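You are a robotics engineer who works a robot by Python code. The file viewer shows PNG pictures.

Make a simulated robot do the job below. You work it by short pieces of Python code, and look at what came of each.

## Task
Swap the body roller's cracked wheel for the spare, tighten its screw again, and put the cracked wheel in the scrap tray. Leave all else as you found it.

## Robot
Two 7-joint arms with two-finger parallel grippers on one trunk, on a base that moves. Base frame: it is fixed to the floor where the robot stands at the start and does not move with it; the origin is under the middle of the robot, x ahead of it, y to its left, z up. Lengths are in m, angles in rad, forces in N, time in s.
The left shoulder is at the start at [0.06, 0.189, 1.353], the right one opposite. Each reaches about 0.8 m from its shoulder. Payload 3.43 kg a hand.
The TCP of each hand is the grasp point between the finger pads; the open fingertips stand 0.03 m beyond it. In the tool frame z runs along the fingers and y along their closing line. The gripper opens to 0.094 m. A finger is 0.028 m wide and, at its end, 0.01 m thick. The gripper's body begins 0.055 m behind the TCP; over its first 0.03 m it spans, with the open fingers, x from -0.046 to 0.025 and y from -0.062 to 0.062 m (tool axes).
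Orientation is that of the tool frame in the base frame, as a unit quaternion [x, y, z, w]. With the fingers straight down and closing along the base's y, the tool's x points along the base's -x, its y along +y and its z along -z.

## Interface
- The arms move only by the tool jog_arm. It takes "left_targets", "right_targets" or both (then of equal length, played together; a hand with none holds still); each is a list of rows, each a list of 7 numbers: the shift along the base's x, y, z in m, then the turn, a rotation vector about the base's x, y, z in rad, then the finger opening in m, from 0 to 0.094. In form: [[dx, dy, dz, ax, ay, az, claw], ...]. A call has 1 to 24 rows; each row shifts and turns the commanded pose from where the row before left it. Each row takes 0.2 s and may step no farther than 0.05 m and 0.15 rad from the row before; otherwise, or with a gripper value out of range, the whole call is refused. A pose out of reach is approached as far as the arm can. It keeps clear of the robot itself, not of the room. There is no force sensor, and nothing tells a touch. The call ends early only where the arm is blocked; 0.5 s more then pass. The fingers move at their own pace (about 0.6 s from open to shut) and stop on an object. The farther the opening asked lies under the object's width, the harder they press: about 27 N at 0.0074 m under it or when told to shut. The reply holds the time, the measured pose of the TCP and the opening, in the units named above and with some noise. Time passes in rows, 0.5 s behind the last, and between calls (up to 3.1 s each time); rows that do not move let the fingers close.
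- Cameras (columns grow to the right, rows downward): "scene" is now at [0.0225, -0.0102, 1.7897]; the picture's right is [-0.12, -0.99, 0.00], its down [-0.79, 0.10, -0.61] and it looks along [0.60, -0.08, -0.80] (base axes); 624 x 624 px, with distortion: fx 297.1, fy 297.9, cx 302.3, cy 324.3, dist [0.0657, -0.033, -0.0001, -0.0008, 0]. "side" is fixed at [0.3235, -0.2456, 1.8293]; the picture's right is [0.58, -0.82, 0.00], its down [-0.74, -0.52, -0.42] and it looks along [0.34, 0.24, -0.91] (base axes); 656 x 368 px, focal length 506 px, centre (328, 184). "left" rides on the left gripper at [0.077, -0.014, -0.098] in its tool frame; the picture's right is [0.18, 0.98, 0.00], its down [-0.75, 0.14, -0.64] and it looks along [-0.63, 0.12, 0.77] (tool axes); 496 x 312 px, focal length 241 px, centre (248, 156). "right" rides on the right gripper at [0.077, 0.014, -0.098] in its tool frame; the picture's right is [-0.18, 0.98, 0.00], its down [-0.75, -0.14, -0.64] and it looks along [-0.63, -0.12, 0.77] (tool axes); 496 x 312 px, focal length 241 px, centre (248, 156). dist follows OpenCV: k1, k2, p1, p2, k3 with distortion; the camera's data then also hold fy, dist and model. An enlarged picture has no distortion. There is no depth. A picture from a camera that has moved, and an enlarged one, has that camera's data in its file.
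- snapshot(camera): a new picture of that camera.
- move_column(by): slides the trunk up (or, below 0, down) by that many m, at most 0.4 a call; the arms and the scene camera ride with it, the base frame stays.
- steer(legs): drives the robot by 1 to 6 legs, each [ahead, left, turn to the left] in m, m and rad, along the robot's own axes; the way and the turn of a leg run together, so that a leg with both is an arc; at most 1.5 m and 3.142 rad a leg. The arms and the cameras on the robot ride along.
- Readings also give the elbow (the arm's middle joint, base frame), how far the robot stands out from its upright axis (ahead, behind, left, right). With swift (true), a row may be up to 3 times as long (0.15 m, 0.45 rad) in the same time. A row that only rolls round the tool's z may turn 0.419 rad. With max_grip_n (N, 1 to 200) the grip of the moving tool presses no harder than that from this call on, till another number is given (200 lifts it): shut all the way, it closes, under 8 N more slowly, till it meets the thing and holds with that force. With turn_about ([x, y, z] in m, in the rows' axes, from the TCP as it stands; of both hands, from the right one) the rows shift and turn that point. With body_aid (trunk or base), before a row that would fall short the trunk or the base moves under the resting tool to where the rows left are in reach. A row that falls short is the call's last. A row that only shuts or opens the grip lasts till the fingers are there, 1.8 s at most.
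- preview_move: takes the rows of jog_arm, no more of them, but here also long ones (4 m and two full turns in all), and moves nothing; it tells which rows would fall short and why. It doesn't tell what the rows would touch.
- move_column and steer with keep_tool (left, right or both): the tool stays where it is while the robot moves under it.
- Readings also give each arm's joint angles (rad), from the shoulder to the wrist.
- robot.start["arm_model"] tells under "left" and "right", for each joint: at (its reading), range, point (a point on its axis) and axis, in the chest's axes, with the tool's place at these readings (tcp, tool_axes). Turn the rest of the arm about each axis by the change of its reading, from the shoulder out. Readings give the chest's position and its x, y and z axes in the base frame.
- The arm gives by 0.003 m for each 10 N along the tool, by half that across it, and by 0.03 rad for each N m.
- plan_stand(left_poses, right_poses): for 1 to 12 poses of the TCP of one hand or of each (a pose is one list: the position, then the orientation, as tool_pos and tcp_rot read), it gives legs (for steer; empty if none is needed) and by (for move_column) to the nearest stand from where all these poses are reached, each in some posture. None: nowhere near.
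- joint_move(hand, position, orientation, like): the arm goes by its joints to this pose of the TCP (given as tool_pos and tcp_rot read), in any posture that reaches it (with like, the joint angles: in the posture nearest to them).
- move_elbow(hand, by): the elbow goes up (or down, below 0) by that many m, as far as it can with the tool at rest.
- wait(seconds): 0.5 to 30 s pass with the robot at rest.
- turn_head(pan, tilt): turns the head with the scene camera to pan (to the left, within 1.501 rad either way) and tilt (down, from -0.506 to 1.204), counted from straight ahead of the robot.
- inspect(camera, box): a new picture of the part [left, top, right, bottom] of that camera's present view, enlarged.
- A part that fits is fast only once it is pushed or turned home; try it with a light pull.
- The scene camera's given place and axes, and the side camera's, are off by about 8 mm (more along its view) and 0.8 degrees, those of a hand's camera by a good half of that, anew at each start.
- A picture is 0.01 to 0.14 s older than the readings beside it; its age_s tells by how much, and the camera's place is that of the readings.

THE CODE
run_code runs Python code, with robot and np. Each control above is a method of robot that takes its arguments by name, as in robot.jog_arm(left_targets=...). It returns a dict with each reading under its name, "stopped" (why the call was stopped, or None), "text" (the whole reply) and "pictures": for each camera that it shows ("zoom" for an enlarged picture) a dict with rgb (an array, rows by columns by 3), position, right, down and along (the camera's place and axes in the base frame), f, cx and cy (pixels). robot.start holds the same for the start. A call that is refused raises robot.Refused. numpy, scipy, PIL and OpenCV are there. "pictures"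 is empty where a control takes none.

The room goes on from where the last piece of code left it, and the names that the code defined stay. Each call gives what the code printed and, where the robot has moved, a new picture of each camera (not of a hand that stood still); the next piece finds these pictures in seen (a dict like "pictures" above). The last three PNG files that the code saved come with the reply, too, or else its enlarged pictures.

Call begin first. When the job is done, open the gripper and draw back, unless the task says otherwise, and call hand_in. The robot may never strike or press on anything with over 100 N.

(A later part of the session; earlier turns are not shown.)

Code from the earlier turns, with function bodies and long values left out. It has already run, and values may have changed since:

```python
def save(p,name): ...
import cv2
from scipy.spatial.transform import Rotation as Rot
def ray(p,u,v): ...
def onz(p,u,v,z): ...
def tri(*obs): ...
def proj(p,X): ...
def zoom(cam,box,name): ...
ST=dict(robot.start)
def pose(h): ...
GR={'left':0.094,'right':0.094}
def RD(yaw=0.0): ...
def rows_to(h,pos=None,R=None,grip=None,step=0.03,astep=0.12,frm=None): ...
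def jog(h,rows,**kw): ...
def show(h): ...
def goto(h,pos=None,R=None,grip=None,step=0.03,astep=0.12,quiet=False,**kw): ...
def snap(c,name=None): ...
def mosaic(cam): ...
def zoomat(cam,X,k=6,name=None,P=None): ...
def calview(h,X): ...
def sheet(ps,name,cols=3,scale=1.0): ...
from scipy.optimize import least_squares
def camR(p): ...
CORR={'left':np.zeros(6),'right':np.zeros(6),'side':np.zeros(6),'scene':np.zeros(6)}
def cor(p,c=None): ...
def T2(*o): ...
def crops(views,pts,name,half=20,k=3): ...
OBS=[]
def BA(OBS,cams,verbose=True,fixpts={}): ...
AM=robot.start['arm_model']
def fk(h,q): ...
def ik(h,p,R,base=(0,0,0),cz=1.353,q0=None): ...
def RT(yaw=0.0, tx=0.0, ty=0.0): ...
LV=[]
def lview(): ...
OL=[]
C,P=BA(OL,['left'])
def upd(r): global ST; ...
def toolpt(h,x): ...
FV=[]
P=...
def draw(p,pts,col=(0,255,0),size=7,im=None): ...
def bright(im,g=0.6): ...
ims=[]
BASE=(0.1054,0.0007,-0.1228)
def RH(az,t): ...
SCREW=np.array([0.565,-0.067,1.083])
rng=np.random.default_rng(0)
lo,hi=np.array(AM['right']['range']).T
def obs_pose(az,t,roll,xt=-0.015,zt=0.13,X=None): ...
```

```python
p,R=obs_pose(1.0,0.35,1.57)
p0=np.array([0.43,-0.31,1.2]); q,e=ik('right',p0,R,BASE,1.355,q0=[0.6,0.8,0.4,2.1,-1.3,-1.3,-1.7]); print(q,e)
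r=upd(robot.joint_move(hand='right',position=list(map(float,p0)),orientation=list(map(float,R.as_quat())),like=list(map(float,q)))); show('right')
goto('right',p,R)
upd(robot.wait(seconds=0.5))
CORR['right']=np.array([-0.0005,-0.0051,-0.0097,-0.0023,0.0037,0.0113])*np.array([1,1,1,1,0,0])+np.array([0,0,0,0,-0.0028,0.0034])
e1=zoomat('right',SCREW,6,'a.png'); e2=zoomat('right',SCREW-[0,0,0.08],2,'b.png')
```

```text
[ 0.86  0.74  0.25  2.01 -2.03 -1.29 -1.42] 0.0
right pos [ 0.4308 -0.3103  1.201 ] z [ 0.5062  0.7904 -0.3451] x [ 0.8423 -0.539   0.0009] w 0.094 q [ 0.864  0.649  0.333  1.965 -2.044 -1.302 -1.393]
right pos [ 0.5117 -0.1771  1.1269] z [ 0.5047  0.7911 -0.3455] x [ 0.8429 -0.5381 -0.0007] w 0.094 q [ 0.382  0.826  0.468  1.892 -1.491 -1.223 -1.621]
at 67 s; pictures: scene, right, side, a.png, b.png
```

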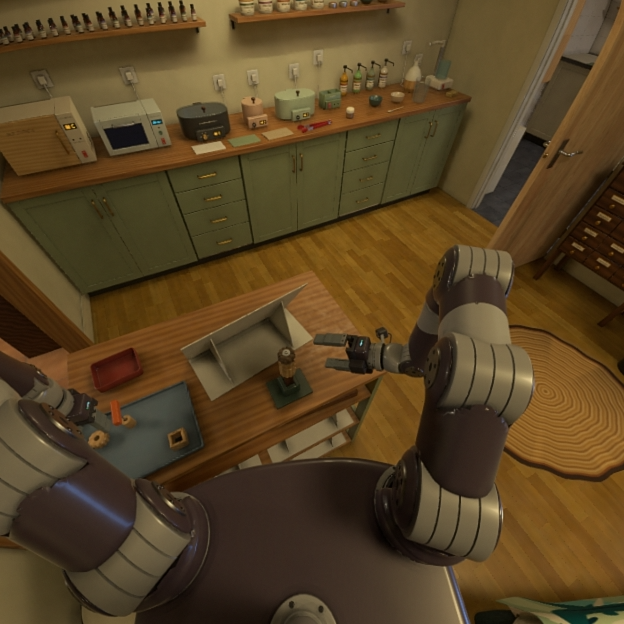

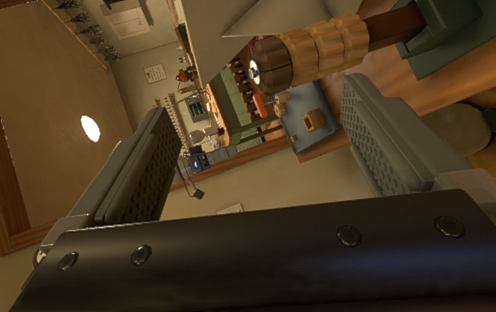

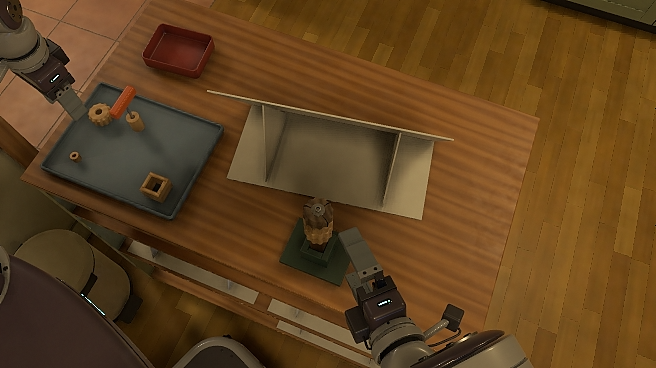

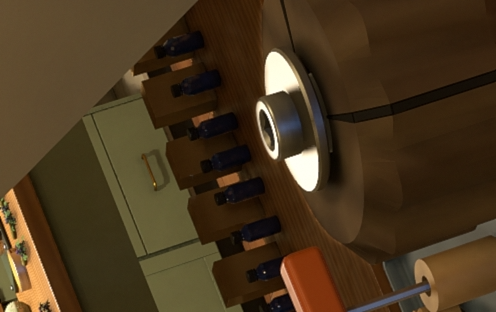

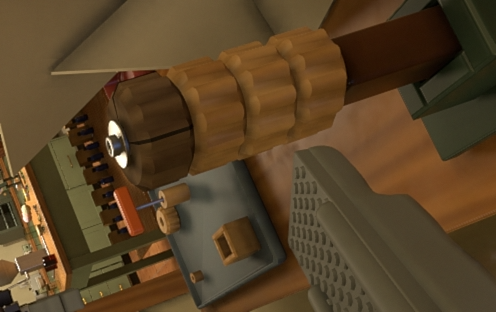

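```python
def virt(p,X,k=10,W=500,H=400,up=(0,0,1)):
    """upright virtual view looking at X, k px per mm at X's distance"""
    q=cor(p); o=q['position']; a=np.array(X)-o; D=np.linalg.norm(a); a/=D
    rt=np.cross(a,up); rt/=np.linalg.norm(rt); dn=np.cross(a,rt)
    f=k*1000*D
    Kv=np.array([[f,0,W/2],[0,f,H/2],[0,0,1]]); K=np.array([[q['f'],0,q['cx']],[0,q.get('fy',q['f']),q['cy']],[0,0,1]])
    Hm=K@camR(q).T@np.array([rt,dn,a]).T@np.linalg.inv(Kv)
    im=cv2.warpPerspective(np.asarray(p['rgb']).astype('uint8'),Hm,(W,H),flags=cv2.INTER_CUBIC|cv2.WARP_INVERSE_MAP)
    return dict(rgb=im,position=o,right=rt,down=dn,along=a,f=f,cx=W/2,cy=H/2,cam='virt',src=p,Hm=Hm)
CORR['virt']=np.zeros(6)
def back(v,u_,v_):
    x=v['Hm']@[u_,v_,1]; return v['src'],x[:2]/x[2]
def ortho(p,X,k=12,W=400):
    """plan view of the level plane through X; picture up = +x, left = +y"""
    q=cor(p); K=np.array([[q['f'],0,q['cx']],[0,q.get('fy',q['f']),q['cy']],[0,0,1]]); s=0.001/k
    A=np.array([[0,-s,X[0]+s*W/2],[-s,0,X[1]+s*W/2],[0,0,X[2]]])-np.outer(q['position'],[0,0,1])
    Hm=K@camR(q).T@A
    im=cv2.warpPerspective(np.asarray(p['rgb']).astype('uint8'),Hm,(W,W),flags=cv2.INTER_CUBIC|cv2.WARP_INVERSE_MAP)
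    return dict(rgb=im,src=p,Hm=Hm,A=A,o=q['position'])
def opt(o,u,v): return o['A']@[u,v,1]+o['o']
def fine(h,pos,R,tol=0.0003,atol=0.004,n=4,quiet=False):
    for i in range(n):
        p,Rm=pose(h); dp=np.array(pos)-p; dr=(R*Rm.inv()).as_rotvec()
        if np.linalg.norm(dp)<tol and np.linalg.norm(dr)<atol: break
        jog(h,rows_to(h,pos,R))
    p,Rm=pose(h)
    if not quiet: print('fine',h,i,'err mm',np.round((p-pos)*1000,1),'rad',np.round((Rm*R.inv()).as_rotvec(),4))
goto('left',[0.45,0.35,1.21],RD(0)); goto('left',[0.47,0.08,1.21],RD(0))
LS=[]
for pos,yaw in [([0.55,-0.05,1.19],0.0),([0.56,-0.067,1.19],-1.3),([0.565,-0.067,1.20],0.7)]:
    goto('left',pos,RD(yaw)); fine('left',pos,RD(yaw)); upd(robot.wait(seconds=0.5))
    LS.append(zoomat('left',SCREW,6))
sheet(LS,'a.png',3)
```

```text
left pos [0.45   0.3483 1.2117] z [ 0.002  0.004 -1.   ] x [-1.     0.004 -0.002] w 0.0496 q [ 0.696  0.236  0.243  2.122 -0.005  0.539 -0.572]
left pos [0.4689 0.0803 1.2103] z [ 0.    -0.002 -1.   ] x [-1.    -0.004  0.   ] w 0.0496 q [-0.215  0.188  0.279  2.159  0.009  0.511  0.335]
left pos [ 0.5506 -0.0484  1.1893] z [ 0.  0. -1.] x [-1.     0.002  0.   ] w 0.0496 q [-0.438  0.579  0.18   1.662  0.002  0.717  0.557]
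fine left 3 err mm [ 2.9 -1.3 -0.8] rad [ 0.     0.002 -0.002]
left pos [ 0.5589 -0.0665  1.1902] z [-0.0092  0.0045 -0.9999] x [-0.2677  0.9635  0.0068] w 0.0496 q [-0.464  0.628  0.169  1.571 -0.002  0.778 -0.712]
fine left 3 err mm [-0.1  0.8 -1.2] rad [0.0012 0.0016 0.003 ]
left pos [ 0.5666 -0.0662  1.2007] z [-0.0077  0.0036 -1.    ] x [-0.7674 -0.6412  0.0036] w 0.0496 q [-0.454  0.618  0.178  1.531  0.002  0.82   1.272]
fine left 3 err mm [ 0.  -1.3  0. ] rad [0.     0.     0.0086]
at 88 s; pictures: scene, left, side, a.png
```

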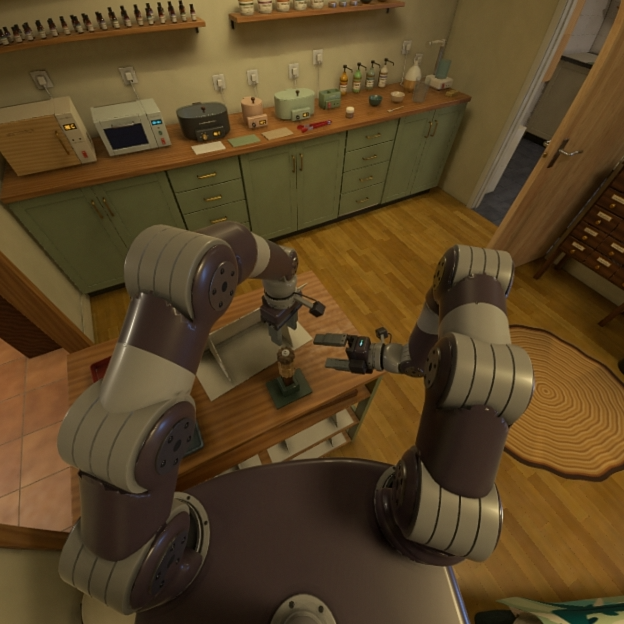

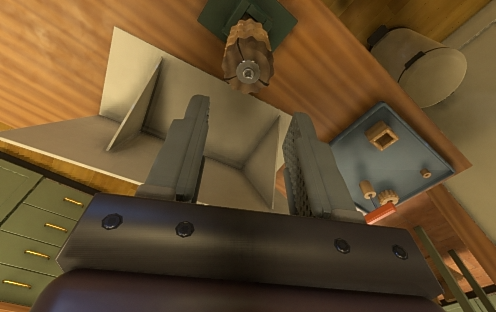

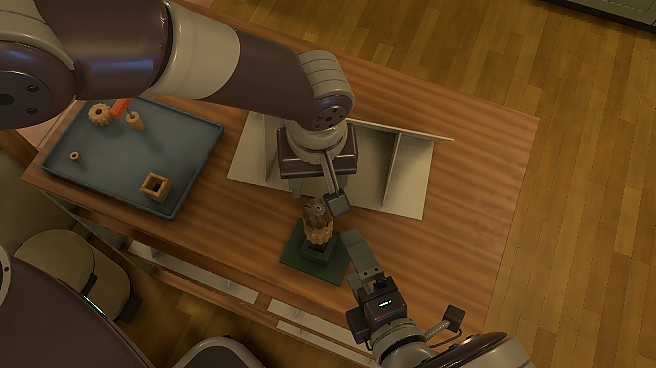

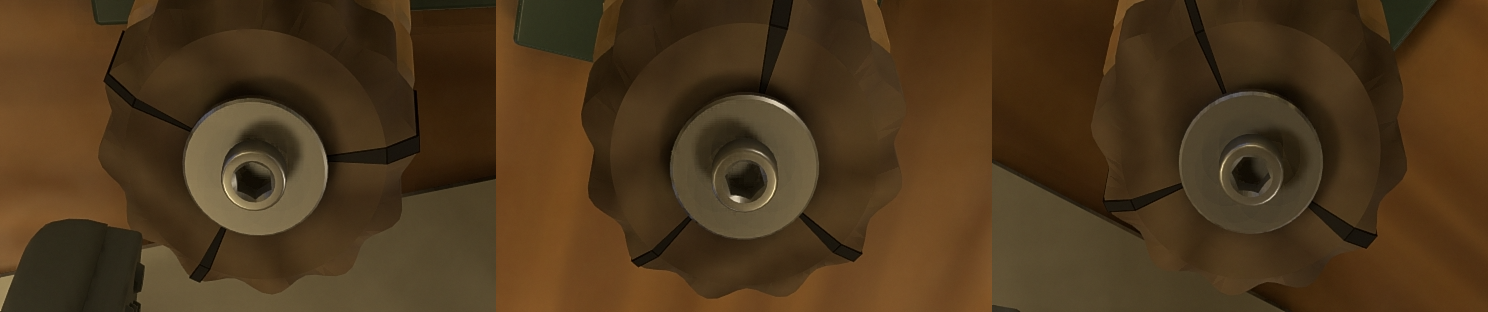

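```python
def rd(h='left'):
    p,R=pose(h); return p*1000,np.array(ST[h+'_joint angles'])
p0,_=rd(); cum=np.zeros(3)
def t_(d,n=1):
    global cum
    jog('left',[[*(np.array(d)/1000/n),0,0,0,GR['left']]]*n); cum=cum+d; a,q=rd(); upd(robot.wait(seconds=0.5)); b,q2=rd()
    print(d,'cum',cum,'meas',np.round(a-p0,1),'after wait',np.round(b-p0,1),q2,ST['chest position'])
for d in [(0,0,0),(0,0,0),(0.5,0,0),(0.5,0,0),(1,0,0),(1,0,0),(-1,0,0),(-1,0,0),(-1,0,0),(0,1,0),(0,1,0),(0,-1,0),(0,-1,0),(0,0,-1),(0,0,-1),(0,0,1),(0,0,1),(0,0,0)]: t_(d)
```

```text
(0, 0, 0) cum [0. 0. 0.] meas [ 0.  -0.1  0. ] after wait [ 0.  -0.1  0. ] [-0.459  0.616  0.182  1.536  0.002  0.81   1.286] [0.1073, -0.001, 1.3513]
(0, 0, 0) cum [0. 0. 0.] meas [0. 0. 0.] after wait [0. 0. 0.] [-0.459  0.616  0.182  1.536  0.002  0.81   1.286] [0.1073, -0.001, 1.3513]
(0.5, 0, 0) cum [0.5 0.  0. ] meas [ 0.2 -0.1  0.1] after wait [-0.9 -1.   0.3] [-0.459  0.618  0.182  1.532  0.     0.813  1.286] [0.1073, -0.001, 1.3513]
(0.5, 0, 0) cum [1. 0. 0.] meas [-0.9 -1.   0.3] after wait [ 0.7  0.7 -0.4] [-0.459  0.62   0.182  1.532  0.     0.812  1.286] [0.1073, -0.001, 1.3513]
(1, 0, 0) cum [2. 0. 0.] meas [ 1.6  0.3 -0.3] after wait [ 1.6  0.3 -0.4] [-0.457  0.62   0.18   1.529  0.     0.813  1.285] [0.1073, -0.001, 1.3513]
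(1, 0, 0) cum [3. 0. 0.] meas [ 4.2  0.1 -0.7] after wait [ 4.1  0.2 -0.7] [-0.456  0.623  0.178  1.525  0.     0.817  1.283] [0.1073, -0.0011, 1.3513]
(-1, 0, 0) cum [2. 0. 0.] meas [0.7 1.  0.4] after wait [0.9 0.9 0.3] [-0.457  0.62   0.18   1.531  0.     0.813  1.285] [0.1074, -0.001, 1.3513]
(-1, 0, 0) cum [1. 0. 0.] meas [0.2 1.2 0.5] after wait [0.2 1.1 0.5] [-0.459  0.616  0.182  1.532  0.     0.813  1.286] [0.1073, -0.001, 1.3513]
(-1, 0, 0) cum [0. 0. 0.] meas [ 0.   0.  -0.1] after wait [ 0.   0.  -0.1] [-0.461  0.614  0.183  1.536  0.     0.808  1.288] [0.1073, -0.001, 1.3513]
(0, 1, 0) cum [0. 1. 0.] meas [ 0.4  1.3 -1. ] after wait [ 0.4  1.3 -0.9] [-0.459  0.614  0.183  1.536  0.     0.81   1.286] [0.1073, -0.0011, 1.3513]
(0, 1, 0) cum [0. 2. 0.] meas [-1.2  2.  -1. ] after wait [-1.2  2.  -1. ] [-0.457  0.611  0.185  1.539  0.     0.806  1.285] [0.1073, -0.0011, 1.3513]
(0, -1, 0) cum [0. 1. 0.] meas [-1.2  2.  -1. ] after wait [-1.2  2.  -1. ] [-0.457  0.611  0.185  1.541  0.     0.806  1.285] [0.1073, -0.001, 1.3513]
(0, -1, 0) cum [0. 0. 0.] meas [-1.2  0.8 -1.2] after wait [-1.2  0.8 -1.2] [-0.459  0.613  0.183  1.538  0.     0.81   1.286] [0.1073, -0.001, 1.3513]
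(0, 0, -1) cum [ 0.  0. -1.] meas [-1.3  0.4 -2. ] after wait [-1.2  0.4 -1.9] [-0.459  0.616  0.185  1.536  0.     0.806  1.286] [0.1073, -0.001, 1.3513]
(0, 0, -1) cum [ 0.  0. -2.] meas [-0.9  2.4 -2.3] after wait [-0.9  2.3 -2.2] [-0.459  0.616  0.187  1.539  0.     0.803  1.286] [0.1073, -0.001, 1.3513]
(0, 0, 1) cum [ 0.  0. -1.] meas [-1.4 -2.2 -1. ] after wait [-1.4 -2.1 -1.1] [-0.461  0.616  0.185  1.536  0.     0.808  1.288] [0.1073, -0.001, 1.3513]
(0, 0, 1) cum [0. 0. 0.] meas [-0.6 -0.6 -0.4] after wait [-0.6 -0.5 -0.4] [-0.461  0.614  0.183  1.534  0.     0.812  1.288] [0.1073, -0.001, 1.3513]
(0, 0, 0) cum [0. 0. 0.] meas [-0.6 -0.5 -0.4] after wait [-0.6 -0.5 -0.4] [-0.461  0.614  0.183  1.534  0.     0.812  1.288] [0.1073, -0.001, 1.3513]
at 105 s; pictures: scene, side
```

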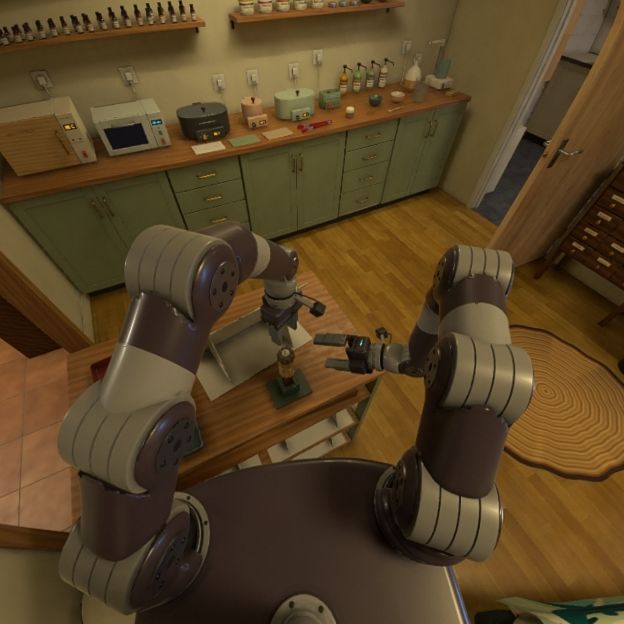

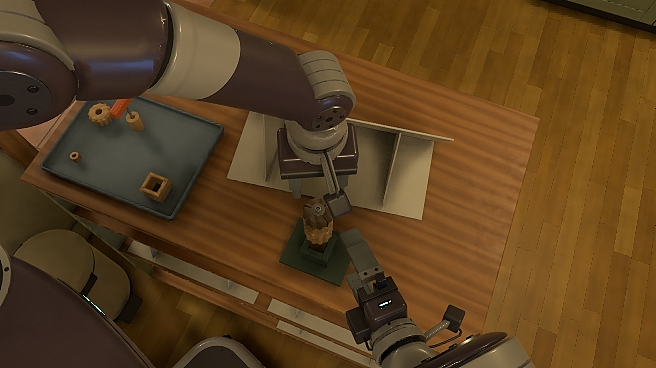

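```python
def gray(p): return cv2.cvtColor(np.asarray(p['rgb']).astype('uint8'),cv2.COLOR_RGB2GRAY).astype('float32')
def match(a,b,c,half=80):
    T=gray(a)[c[1]-half:c[1]+half,c[0]-half:c[0]+half]; m=cv2.matchTemplate(gray(b),T,cv2.TM_CCOEFF_NORMED)
    _,v,_,(x,y)=cv2.minMaxLoc(m)
    def sp(l,c_,r): return 0.5*(l-r)/(l-2*c_+r)
    try: dx,dy=sp(m[y,x-1],m[y,x],m[y,x+1]),sp(m[y-1,x],m[y,x],m[y+1,x])
    except: dx=dy=0
    return np.array([x+dx+half,y+dy+half]),v
P=snap('left'); u,v=proj(P,SCREW); box=[int(u-41),int(v-26),int(u-41)+83,int(v-26)+52]
def zz():
    p=robot.inspect(camera='left',box=box)['pictures']['zoom']; p['cam']='left'; return p
z0=zz(); c0=(258,165); X0=onz(cor(z0),*c0,1.08); cum=np.zeros(3)
for d in [(0,0,0),(0.5,0,0),(0.5,0,0),(0.5,0,0),(0.5,0,0),(0.5,0,0),(-0.5,0,0),(-0.5,0,0),(-0.5,0,0),(-1,0,0),(0,0.5,0),(0,0.5,0),(0,0.5,0),(0,0.5,0),(0,-0.5,0),(0,-0.5,0),(0,-0.5,0),(0,-0.5,0)]:
    jog('left',[[*(np.array(d)/1000),0,0,0,GR['left']],[0,0,0,0,0,0,GR['left']]]); cum=cum+d
    z=zz(); c,v=match(z0,z,c0)
    true=X0-onz(cor(z0),*c,1.08); read=onz(cor(z),*c0,1.08)-X0
    print('cmd',cum[:2],'seen',np.round(true[:2]*1000,2),'read',np.round(read[:2]*1000,2),round(v,3))
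```

```text
cmd [0. 0.] seen [ 0.   -0.01] read [0. 0.] 0.997
cmd [0.5 0. ] seen [ 0.01 -0.01] read [-0.   -0.01] 0.996
cmd [1. 0.] seen [0.6  0.91] read [ 1.1  -0.96] 0.974
cmd [1.5 0. ] seen [0.6  0.95] read [ 1.14 -0.9 ] 0.974
cmd [2. 0.] seen [2.1  0.67] read [ 3.35 -0.69] 0.975
cmd [2.5 0. ] seen [2.25 0.34] read [ 2.84 -1.13] 0.954
cmd [2. 0.] seen [1.71 0.61] read [ 2.35 -0.23] 0.96
cmd [1.5 0. ] seen [0.99 1.  ] read [0.92 1.17] 0.971
cmd [1. 0.] seen [0.98 0.97] read [0.98 1.19] 0.968
cmd [0. 0.] seen [-0.03  1.21] read [1.38 0.51] 0.968
cmd [0.  0.5] seen [-0.02  1.21] read [1.43 0.5 ] 0.968
cmd [0. 1.] seen [-0.03  1.22] read [1.43 0.5 ] 0.967
cmd [0.  1.5] seen [0.55 2.13] read [-0.11  1.84] 0.943
cmd [0. 2.] seen [0.57 2.17] read [-0.09  1.87] 0.941
cmd [0.  1.5] seen [0.57 2.19] read [-0.01  1.98] 0.937
cmd [0. 1.] seen [0.18 1.45] read [-0.23  2.04] 0.973
cmd [0.  0.5] seen [0.2  1.49] read [-0.23  2.03] 0.962
cmd [0. 0.] seen [0.22 1.48] read [-0.14  2.03] 0.96
at 115 s; pictures: scene, side, 261_zoom.png, 263_zoom.png, 265_zoom.png
```

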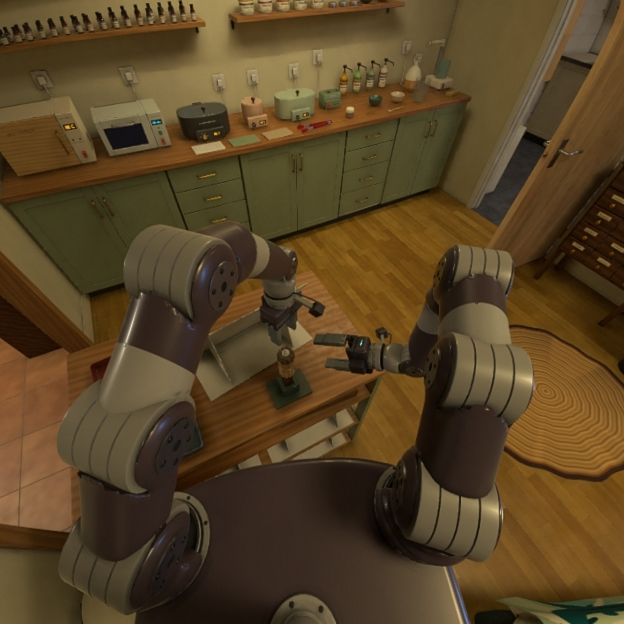

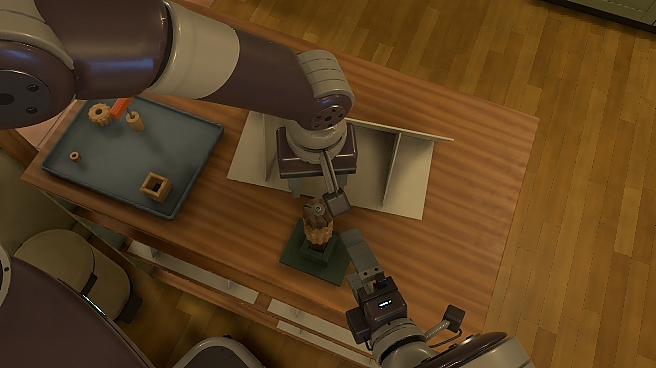

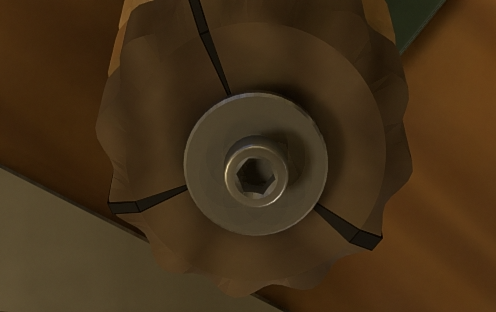

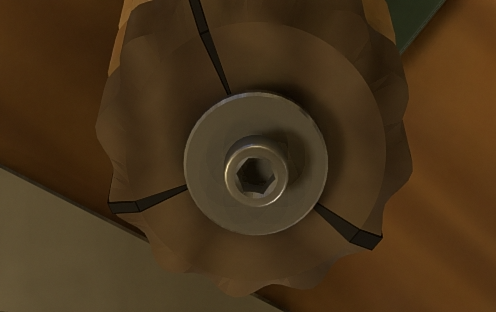

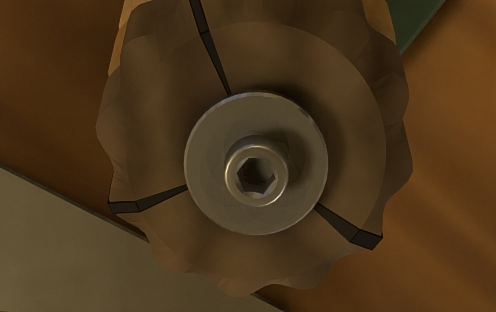

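```python
CMD={}
def jm(h,pos,R,like=None):
    r=upd(robot.joint_move(hand=h,position=list(map(float,pos)),orientation=list(map(float,R.as_quat())),like=list(map(float,ST[h+'_joint angles'] if like is None else like))))
    CMD[h]=(np.array(pos,float),R); return r
def jog(h,rows,**kw):
    r=None
    for i in range(0,len(rows),24):
        rr=[[float(x) for x in row] for row in rows[i:i+24]]
        r=upd(robot.jog_arm(**{h+'_targets':rr},**kw)); GR[h]=rr[-1][6]
        p,R=CMD[h]
        for row in rr: p=p+row[:3]; R=Rot.from_rotvec(row[3:6])*R
        CMD[h]=(p,R); pm,Rm=pose(h)
        if r.get('stopped') or np.linalg.norm(pm-p)>0.012 or (Rm*R.inv()).magnitude()>0.12:
            print('!! off command',np.round((pm-p)*1000,1),(Rm*R.inv()).as_rotvec()); print(r['text']); CMD[h]=(pm,Rm); raise RuntimeError('short')
    return r
def err(h):
    p,R=CMD[h]; pm,Rm=pose(h); return np.round((pm-p)*1000,1),np.round((Rm*R.inv()).as_rotvec(),3)
def show(h):
    e,a=err(h); print(h,'cmd',CMD[h][0],'err',e,a,'w',ST[h+'_gripper_width'],'q',np.array(ST[h+'_joint angles']))
def goto(h,pos=None,R=None,grip=None,step=0.03,astep=0.12,quiet=False,**kw):
    r=jog(h,rows_to(h,pos,R,grip,step,astep,frm=CMD[h]),**kw)
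    if not quiet: show(h)
    return r
def rel(h,d=(0,0,0),a=(0,0,0),**kw):
    p,R=CMD[h]; return goto(h,p+np.array(d),Rot.from_rotvec(a)*R,**kw)
def wait(s=0.5): return upd(robot.wait(seconds=s))
jm('left',[0.565,-0.067,1.21],RD(0)); show('left')
wait(); LS.append(zoomat('left',SCREW,6))
RS=[]
for az in (0.5,1.5,1.0):
    p,R=obs_pose(az,0.35,1.57)
    if 'right' not in CMD: jm('right',*obs_pose(1.0,0.35,1.57,zt=0.14))
    goto('right',p,R); wait(); RS.append(zoomat('right',SCREW,6))
sheet([LS[3]]+RS,'a.png',2,1.5)
```

```text
left cmd [ 0.565 -0.067  1.21 ] err [0.4 0.7 0.3] [ 0.     0.    -0.002] w 0.0496 q [-0.456  0.606  0.183  1.536  0.     0.813  0.578]
right cmd [ 0.465  -0.1387  1.1276] err [0.8 0.1 0.2] [ 0.002  0.001 -0.002] w 0.094 q [ 0.106  0.738  0.792  2.152 -0.675 -1.639 -1.92 ]
right cmd [ 0.5713 -0.1899  1.1276] err [-1.9  1.2 -0.2] [0.    0.    0.002] w 0.094 q [ 0.3    1.126  0.213  1.361 -2.033 -1.396 -1.155]
right cmd [ 0.5116 -0.1779  1.1276] err [ 0.3  1.2 -0.5] [-0.002  0.001 -0.001] w 0.094 q [ 0.374  0.813  0.518  1.857 -1.477 -1.222 -1.623]
at 125 s; pictures: scene, left, side, a.png
```

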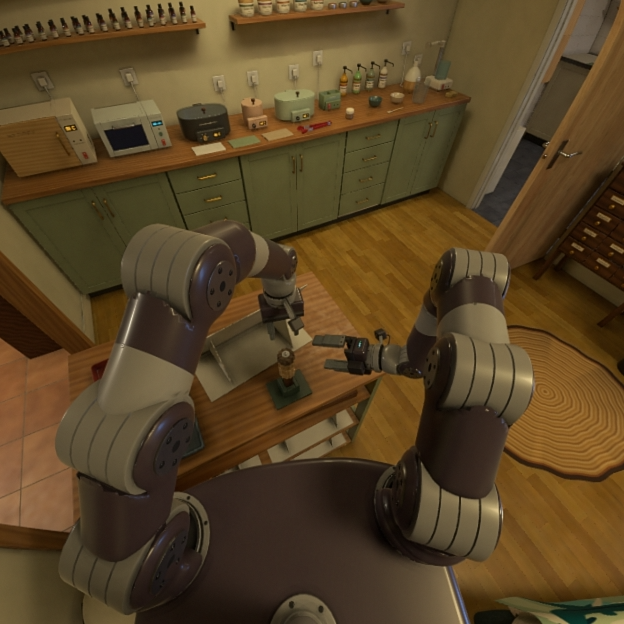

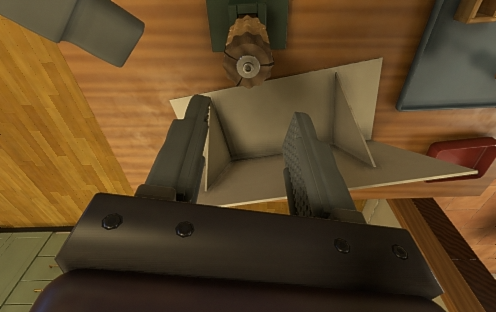

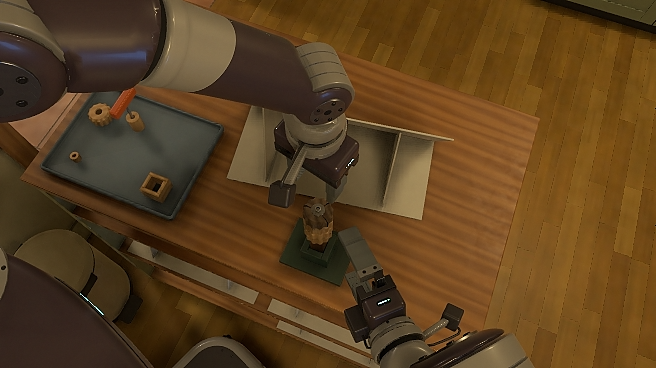

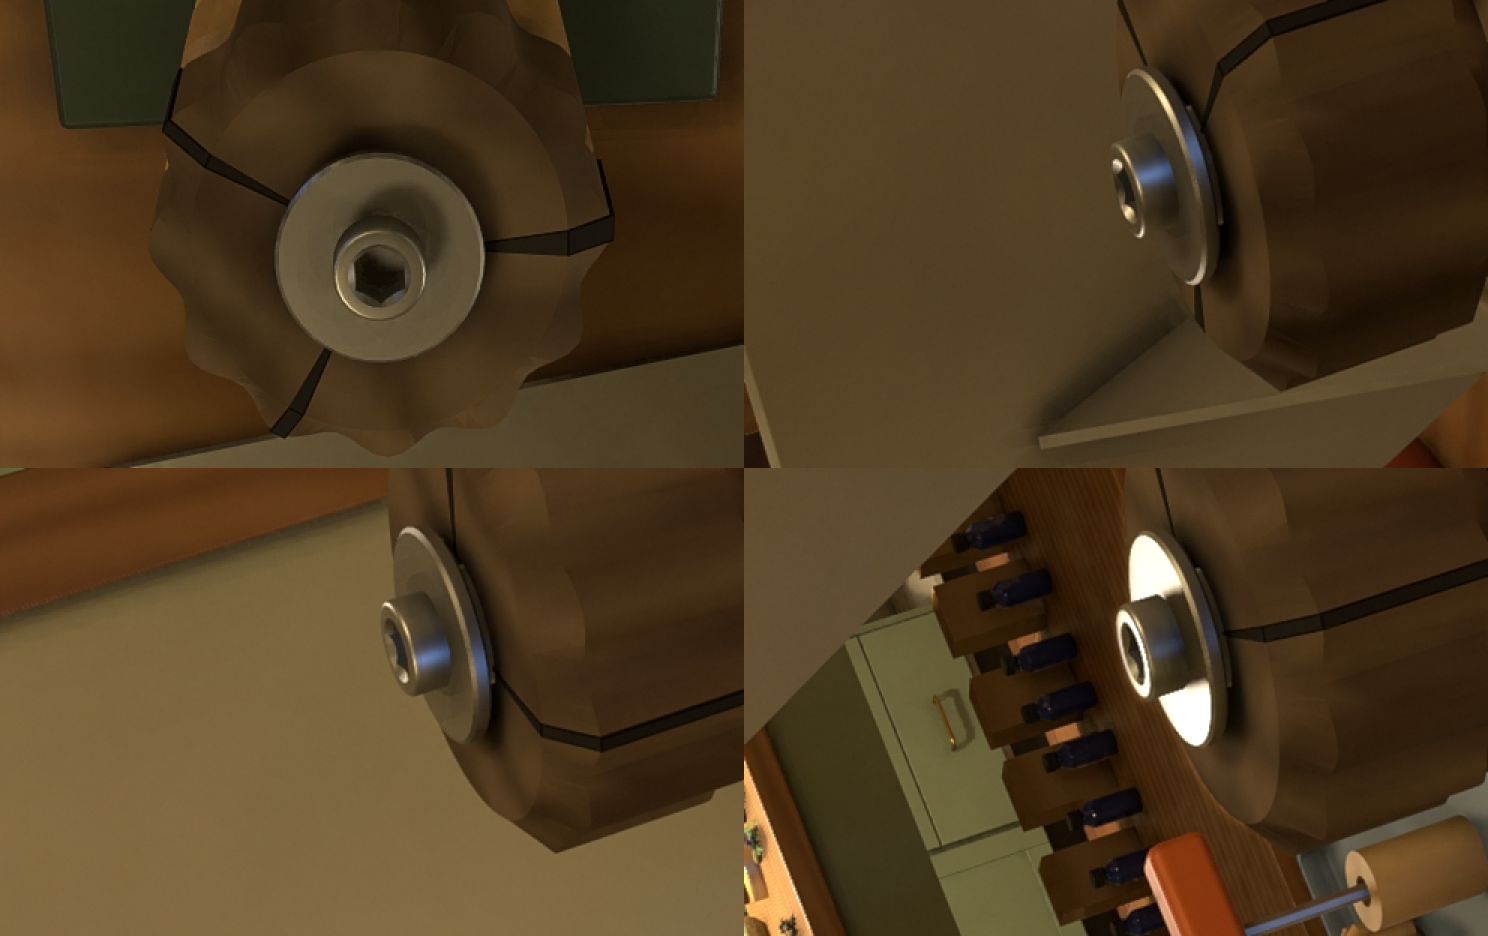

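```python
O2=[(n,p,uv,(4. if n=='screw' else 1.2)) for n,p,uv,s in OBS]+[(n,p,uv,3.5 if n in('slv','spr') else 2.5) for n,p,uv,s in OL]
for p,uv in zip(LS,[(253,181),(249,179),(259,173),(253.3,182.7)]): O2.append(('screw',p,np.array(uv,float),4.))
for p,uv in zip([e1]+RS,[(268,128),(254.7,126.7),(265.3,121.3),(260,122)]): O2.append(('screw',p,np.array(uv,float),4.))
# fingertip corners of the left hand
fix={}
tips=[(389,58),(1157-744,77),(393,531-468),(1164-744,538-468),(389,991-936),(1153-744,991-936)]
for k,((z,s,w,(p,R)),uv) in enumerate(zip(FV,tips)):
    Rt=camR(z); # tool pose consistent with the picture's own pose
    fix['f%d'%k]=p+R.apply([0.014,s*(w/2+0.0007),0.03]); O2.append(('f%d'%k,z,np.array(uv)/1.5,5.))
C,P=BA(O2,['left','right'],fixpts=fix)
CORR['left']=C['left'].copy(); CORR['right']=C['right'].copy(); PW=dict(P); SCREW=P['screw'].copy()
print('left only',tri(*[(cor(o[1]),*o[2]) for o in O2 if o[0]=='screw' and o[1]['cam']=='left']))
def grid(v,k,step=5):
    im=bright(v['rgb'],0.7).copy(); H,W=im.shape[:2]
    for i in range(-40,41):
        x=int(round(W/2+i*step*k)); y=int(round(H/2+i*step*k))
        cv2.line(im,(x,0),(x,14 if i else 30),(0,255,0),1); cv2.line(im,(0,y),(14 if i else 30,y),(0,255,0),1)
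    cv2.drawMarker(im,(W//2,H//2),(0,255,0),cv2.MARKER_CROSS,9,1); return im
os_=[ortho(p,SCREW,25,400) for p in LS[:3]]
vs=[virt(p,SCREW,12,400,400) for p in RS]
sheet([grid(o,25,1) for o in os_]+[grid(v,12,1) for v in vs],'a.png',3,1.2)
```

```text
left [-0.0082 -0.0007 -0.0071  0.0003 -0.0034 -0.0032] sd [0.0039 0.0031 0.0034 0.0007 0.0008 0.0011]
right [-0.0017 -0.0028 -0.0123 -0.0025  0.0006  0.0144] sd [0.0037 0.0046 0.0052 0.0009 0.0008 0.0022]
cA [0.46   0.2595 0.8915] [(-0.3, -0.4), (0.7, -0.3), (-0.1, 0.9)]
cB [0.4507 0.2992 0.89  ] [(1.2, -1.6), (1.1, 4.3)]
cD [0.5022 0.2698 0.8915] [(1.3, 0.7), (1.3, -0.1), (-1.6, -1.8), (0.2, 1.3)]
g1 [ 0.6273 -0.1173  0.8659] [(-0.0, 0.0), (0.0, -0.0)]
g2 [0.5989 0.0071 0.8608] [(0.0, -0.0), (-0.1, 0.0)]
kh [0.5649 0.4282 0.8921] [(0.6, -0.2), (0.6, 0.4)]
r1 [ 0.7191 -0.1144  0.8548] [(-0.1, -0.7), (-0.7, -0.3), (0.5, 0.5), (0.3, 0.2), (-0.2, -0.3), (-0.4, 1.0), (0.8, -0.2)]
r2 [0.6224 0.1151 0.8528] [(-0.2, -0.4), (-1.0, -0.0), (0.4, 0.8), (0.3, -0.4), (0.0, 0.4)]
screw [ 0.5649 -0.0668  1.085 ] [(-1.2, -2.4), (-8.7, -2.0), (-1.3, 7.9), (1.4, -1.6), (3.5, 1.5), (1.3, -5.6), (3.6, -0.5), (-4.5, -4.0), (0.6, 0.3), (-7.9, 1.8), (-4.2, -8.2), (-4.0, -2.8), (7.2, 0.4), (-4.6, 4.8), (0.1, 3.7)]
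slv [0.4287 0.4783 0.8706] [(0.1, -4.8), (-3.9, 3.0), (-0.3, 1.0)]
spr [0.5338 0.5092 0.8828] [(1.2, -1.8), (-1.8, 3.5), (1.7, 4.0), (-1.0, -3.1), (-2.2, -2.0), (4.8, 0.8)]
w1 [ 0.7389 -0.1932  0.8607] [(0.4, -0.4), (-0.5, 0.0), (0.7, 0.1), (0.1, 0.7), (-0.3, -0.5)]
w2 [0.5799 0.1857 0.8549] [(0.1, -0.1), (-0.3, 0.3), (-0.3, -0.3)]
f0 [0.4563 0.3631 1.0699] [(0.5, -0.2)]
f1 [0.4559 0.4585 1.0701] [(0.4, -1.6)]
f2 [0.4562 0.3851 1.07  ] [(1.7, 0.2)]
f3 [0.456  0.4361 1.07  ] [(-3.0, -1.2)]
f4 [0.4552 0.4047 1.0699] [(5.6, 7.4)]
f5 [0.4551 0.4178 1.0699] [(3.0, 6.6)]
left only (array([ 0.5645, -0.0663,  1.0866]), [0.0002451168248814346, 4.034759031952144e-05, 0.0011289966015250888, 0.0009186501280187521])
at 125 s; pictures: a.png
```

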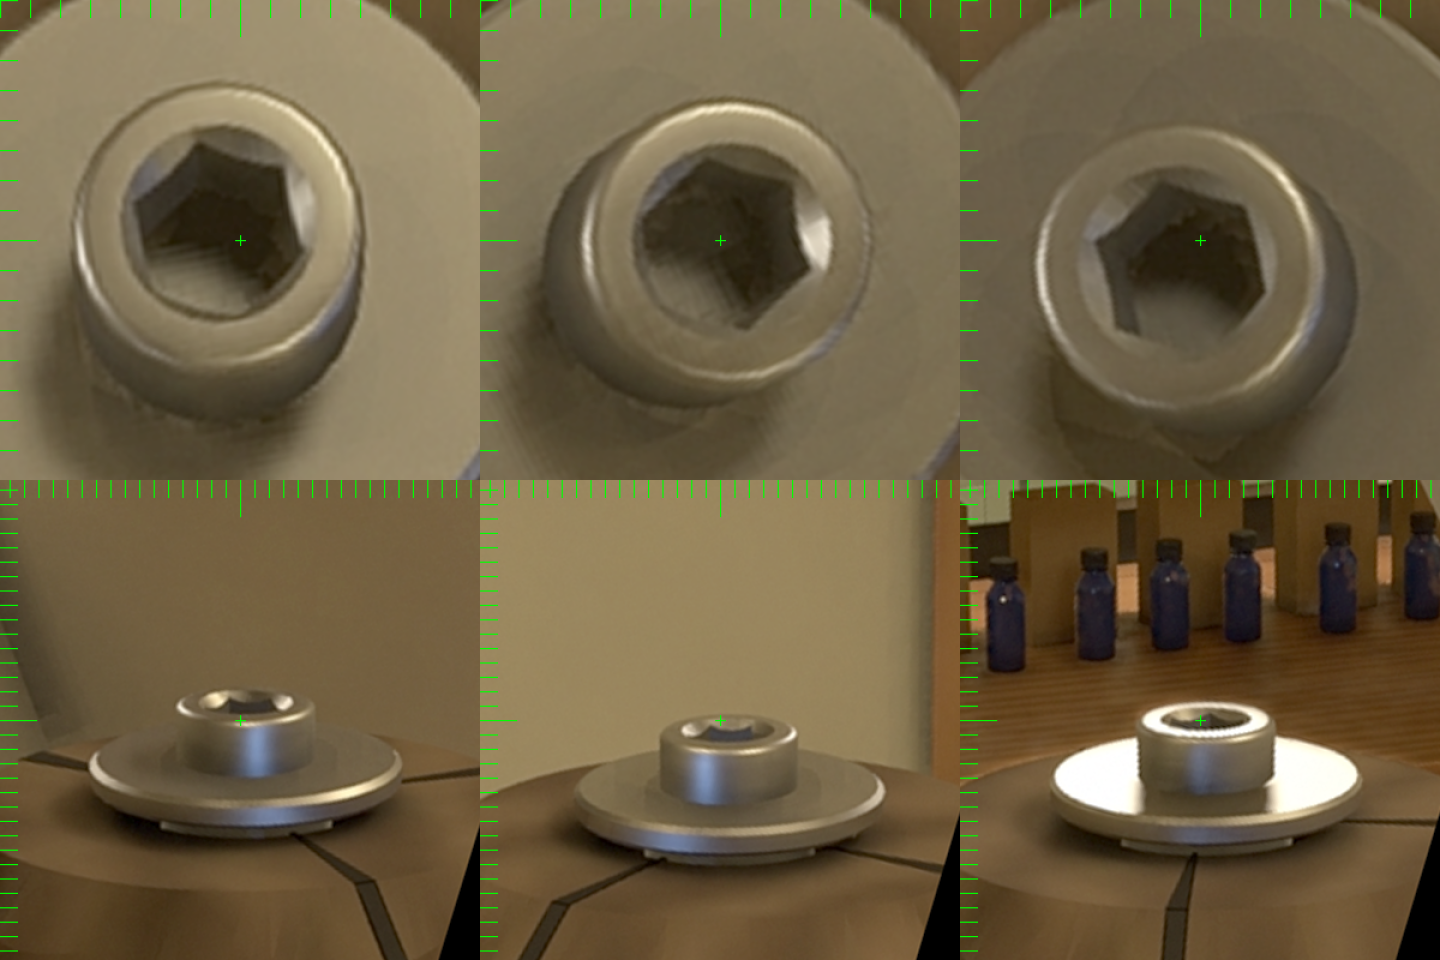

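```python
goto('left',[0.47,0.08,1.21],RD(0),grip=0.094); goto('left',[0.46,0.36,1.19],RD(0))
KEY=np.array([0.565,0.428,0.94]); KV=[]
for pos,yaw in [([0.50,0.41,1.03],0.23),([0.545,0.50,1.03],-1.34),([0.565,0.428,1.03],0.23)]:
    goto('left',pos,RD(yaw)); wait(); KV.append((zoomat('left',KEY-[0,0,0.01],2.5),zoomat('left',KEY-[0,0,0.03],6)))
sheet([grid(virt(k[0],KEY,4,496,400),4,5) for k in KV]+[bright(k[1]['rgb']) for k in KV],'a.png',3)
```

```text
left cmd [0.47 0.08 1.21] err [ 0.4  1.3 -0.3] [0.    0.004 0.002] w 0.094 q [-0.213  0.162  0.365  2.107  0.     0.511  0.335]
left cmd [0.46 0.36 1.19] err [-0.9 -0.1 -0.4] [0.    0.004 0.   ] w 0.094 q [ 0.71   0.267  0.384  1.995  0.     0.497 -0.59 ]
left cmd [0.5  0.41 1.03] err [-0.2  2.  -0.6] [ 0.004 -0.002  0.001] w 0.094 q [ 0.763  0.803  0.463  1.585 -0.005  0.29  -0.405]
left cmd [0.545 0.5   1.03 ] err [ 1.4  0.1 -0.7] [0. 0. 0.] w 0.094 q [ 0.853  1.04   0.291  1.223  0.     0.583 -2.073]
left cmd [0.565 0.428 1.03 ] err [ 0.4 -1.3 -0.7] [0.004 0.002 0.007] w 0.094 q [ 0.702  0.944  0.37   1.335 -0.009  0.489 -0.337]
at 140 s; pictures: scene, left, side, a.png
```

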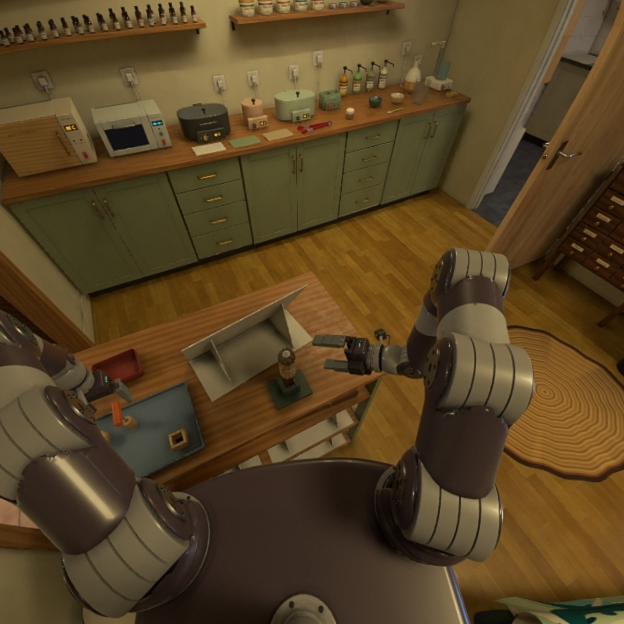

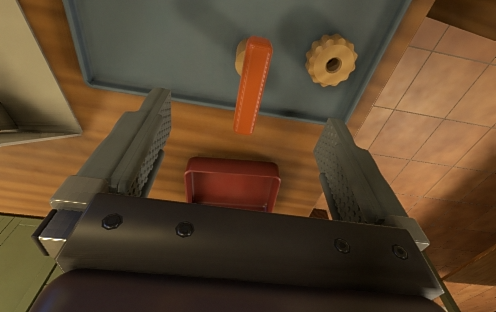

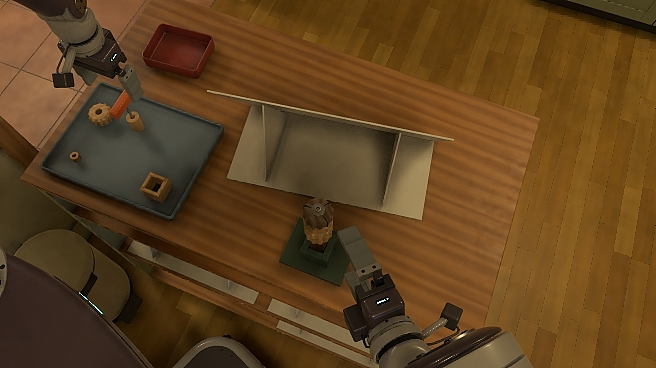

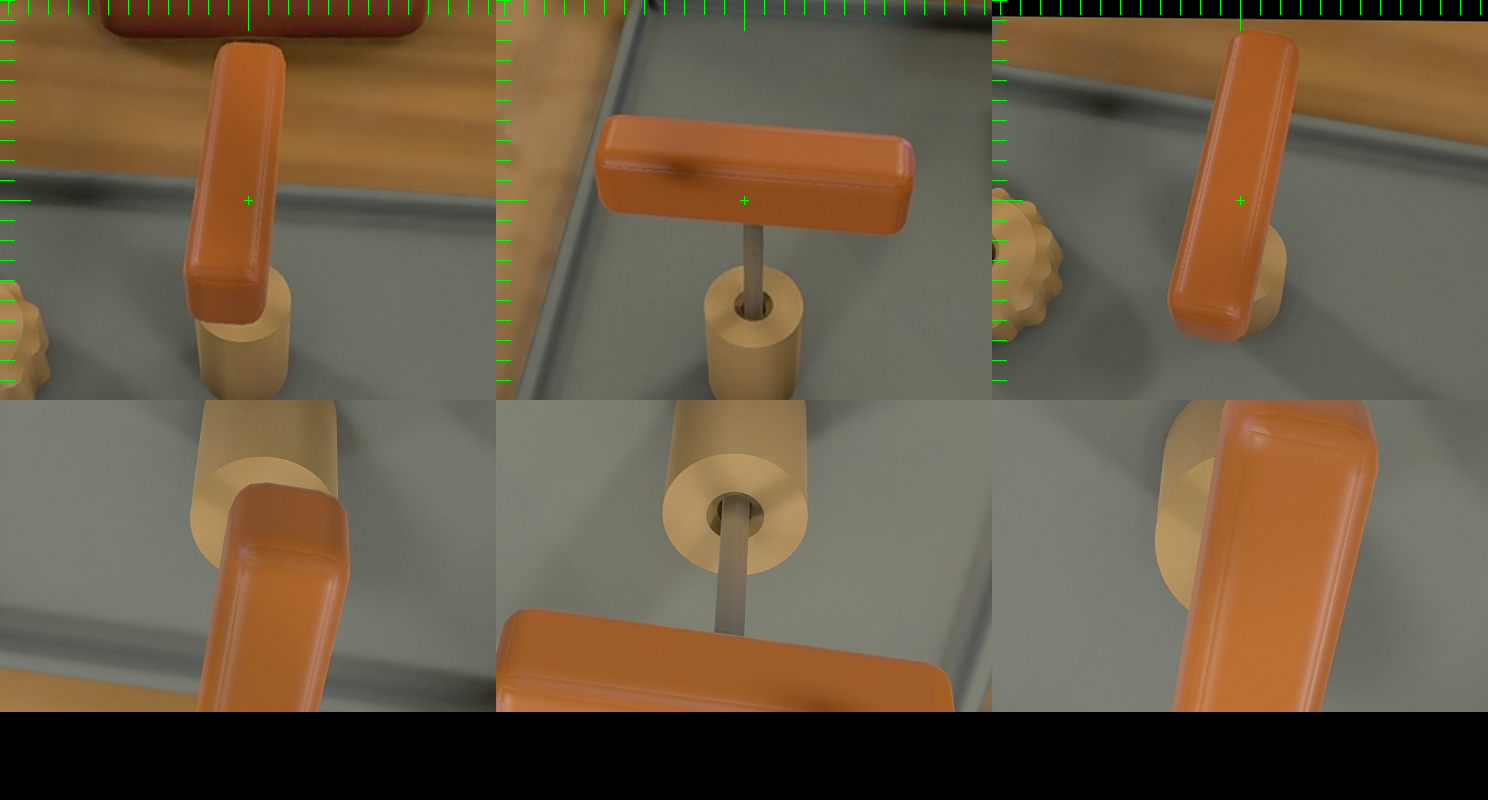

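```python
def orange_contour(p,seed):
    im=np.asarray(p['rgb']).astype('float32'); im=cv2.GaussianBlur(im,(0,0),0.8)
    r,g,b=im[...,0],im[...,1],im[...,2]
    m=((g/(r+1)<0.53)&(r>50)).astype('uint8')
    m=cv2.morphologyEx(m,cv2.MORPH_CLOSE,np.ones((5,5),'uint8')); m=cv2.morphologyEx(m,cv2.MORPH_OPEN,np.ones((7,7),'uint8'))
    n,lab=cv2.connectedComponents(m); l=lab[int(seed[1]),int(seed[0])]
    cs,_=cv2.findContours((lab==l).astype('uint8'),cv2.RETR_EXTERNAL,cv2.CHAIN_APPROX_NONE)
    c=max(cs,key=len)[:,0,:].astype(float); H,W=m.shape
    return c[(c[:,0]>1)&(c[:,1]>1)&(c[:,0]<W-2)&(c[:,1]<H-2)]
def rays(p,uv):
    q=cor(p); d=np.c_[(uv[:,0]-q['cx'])/q['f'],(uv[:,1]-q['cy'])/q.get('fy',q['f']),np.ones(len(uv))]@camR(q).T
    return q['position'],d/np.linalg.norm(d,axis=1)[:,None]
def boxres(x,RAYS):
    R=Rot.from_rotvec([x[4],x[5],0])*Rot.from_rotvec([0,0,x[3]]); h=x[6:9]-x[9]; out=[]
    for o,d in RAYS:
        ol=R.inv().apply(o-x[:3]); dl=R.inv().apply(d); t0=-(dl@ol)
        a=t0-0.06; b=t0+0.06
        def sd(t):
            q=np.abs(ol+dl*t[:,None])-h; return np.linalg.norm(np.maximum(q,0),axis=1)+np.minimum(q.max(1),0)
        for i in range(40):
            m1=a+(b-a)*0.382; m2=a+(b-a)*0.618; k=sd(m1)<sd(m2); b=np.where(k,m2,b); a=np.where(k,a,m1)
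        out.append(sd((a+b)/2)-x[9])
    return np.concatenate(out)*1000
ims=[];RAYS=[]
for k in KV:
    p=k[0]; c=orange_contour(p,proj(cor(p),[0.565,0.428,0.95]))[::4]; RAYS.append(rays(p,c))
    im=bright(p['rgb']).copy()
    for u,v in c: im[int(v),int(u)]=(0,255,0)
    ims.append(im)
sheet(ims,'a.png',3)
x0=np.array([0.565,0.428,0.948,0.23,0,0,0.038,0.009,0.009,0.004])
s=least_squares(lambda x:np.r_[boxres(x,RAYS),x[4:6]*20],x0,loss='soft_l1',f_scale=0.3,x_scale=[1,1,1,30,30,30,1,1,1,1],diff_step=None)
print(s.x,np.median(np.abs(s.fun))); KB=s.x
print('holder',tri((cor(KV[1][1]),239,115),(cor(LV[1]['key']),305,43),(cor(LV[2]['key']),225,38)))
```

```text
[0.5643 0.429  0.9513 0.2415 0.0295 0.0051 0.038  0.0087 0.0105 0.0054] 0.4832362293582353
holder (array([0.5637, 0.428 , 0.8938]), [0.0011555441574288947, 0.0007783248010460726, 0.0009708477125467546])
at 140 s; pictures: a.png
```

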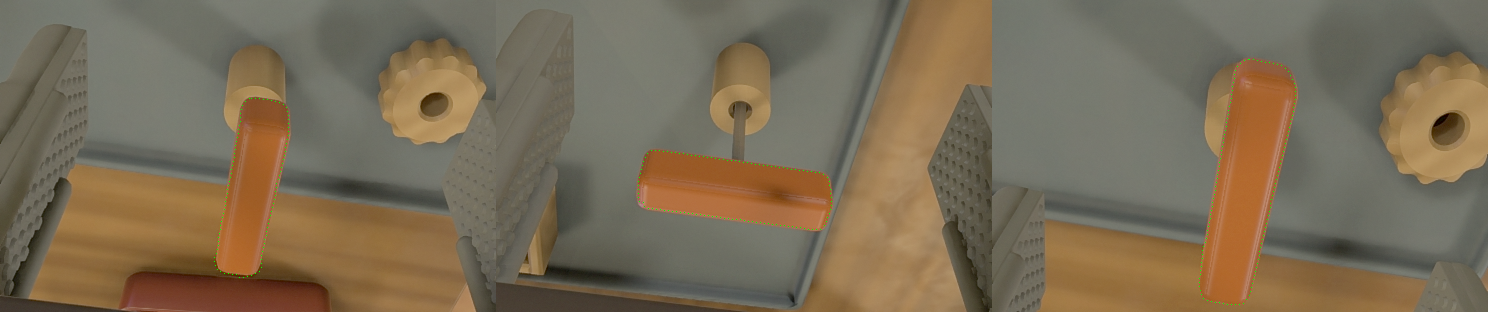

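```python
KY=0.24; KG=np.array([0.5643,0.4287,0.9635])
goto('left',KG+[0,0,0.045],RD(KY),grip=0.04); goto('left',KG,RD(KY),step=0.01); wait()
def keyfit(cam='left',x0=None,free=(0,1,2,3)):
    p=zoomat(cam,x0[:3],1.6); c=orange_contour(p,proj(cor(p),x0[:3])); return p,c
k1=zoomat('left',KB[:3],1.6)
R=Rot.from_rotvec([0,0,KB[3]])
im=draw(k1,[toolpt('left',[x,y,0.003]) for x in(-0.038,0,0.038) for y in(-0.009,0,0.009)],im=bright(k1['rgb']))
sheet([im,zoomat('side',KB[:3],6)],'a.png',2)
```

```text
left cmd [0.5643 0.4287 1.0085] err [-1.  -0.5 -1.3] [0.001 0.006 0.003] w 0.0404 q [ 0.705  1.002  0.375  1.299 -0.007  0.466 -0.335]
left cmd [0.5643 0.4287 0.9635] err [-0.2 -0.3  0.5] [0.001 0.006 0.003] w 0.0404 q [ 0.705  1.131  0.375  1.204 -0.007  0.431 -0.335]
at 143 s; pictures: scene, left, side, a.png
```

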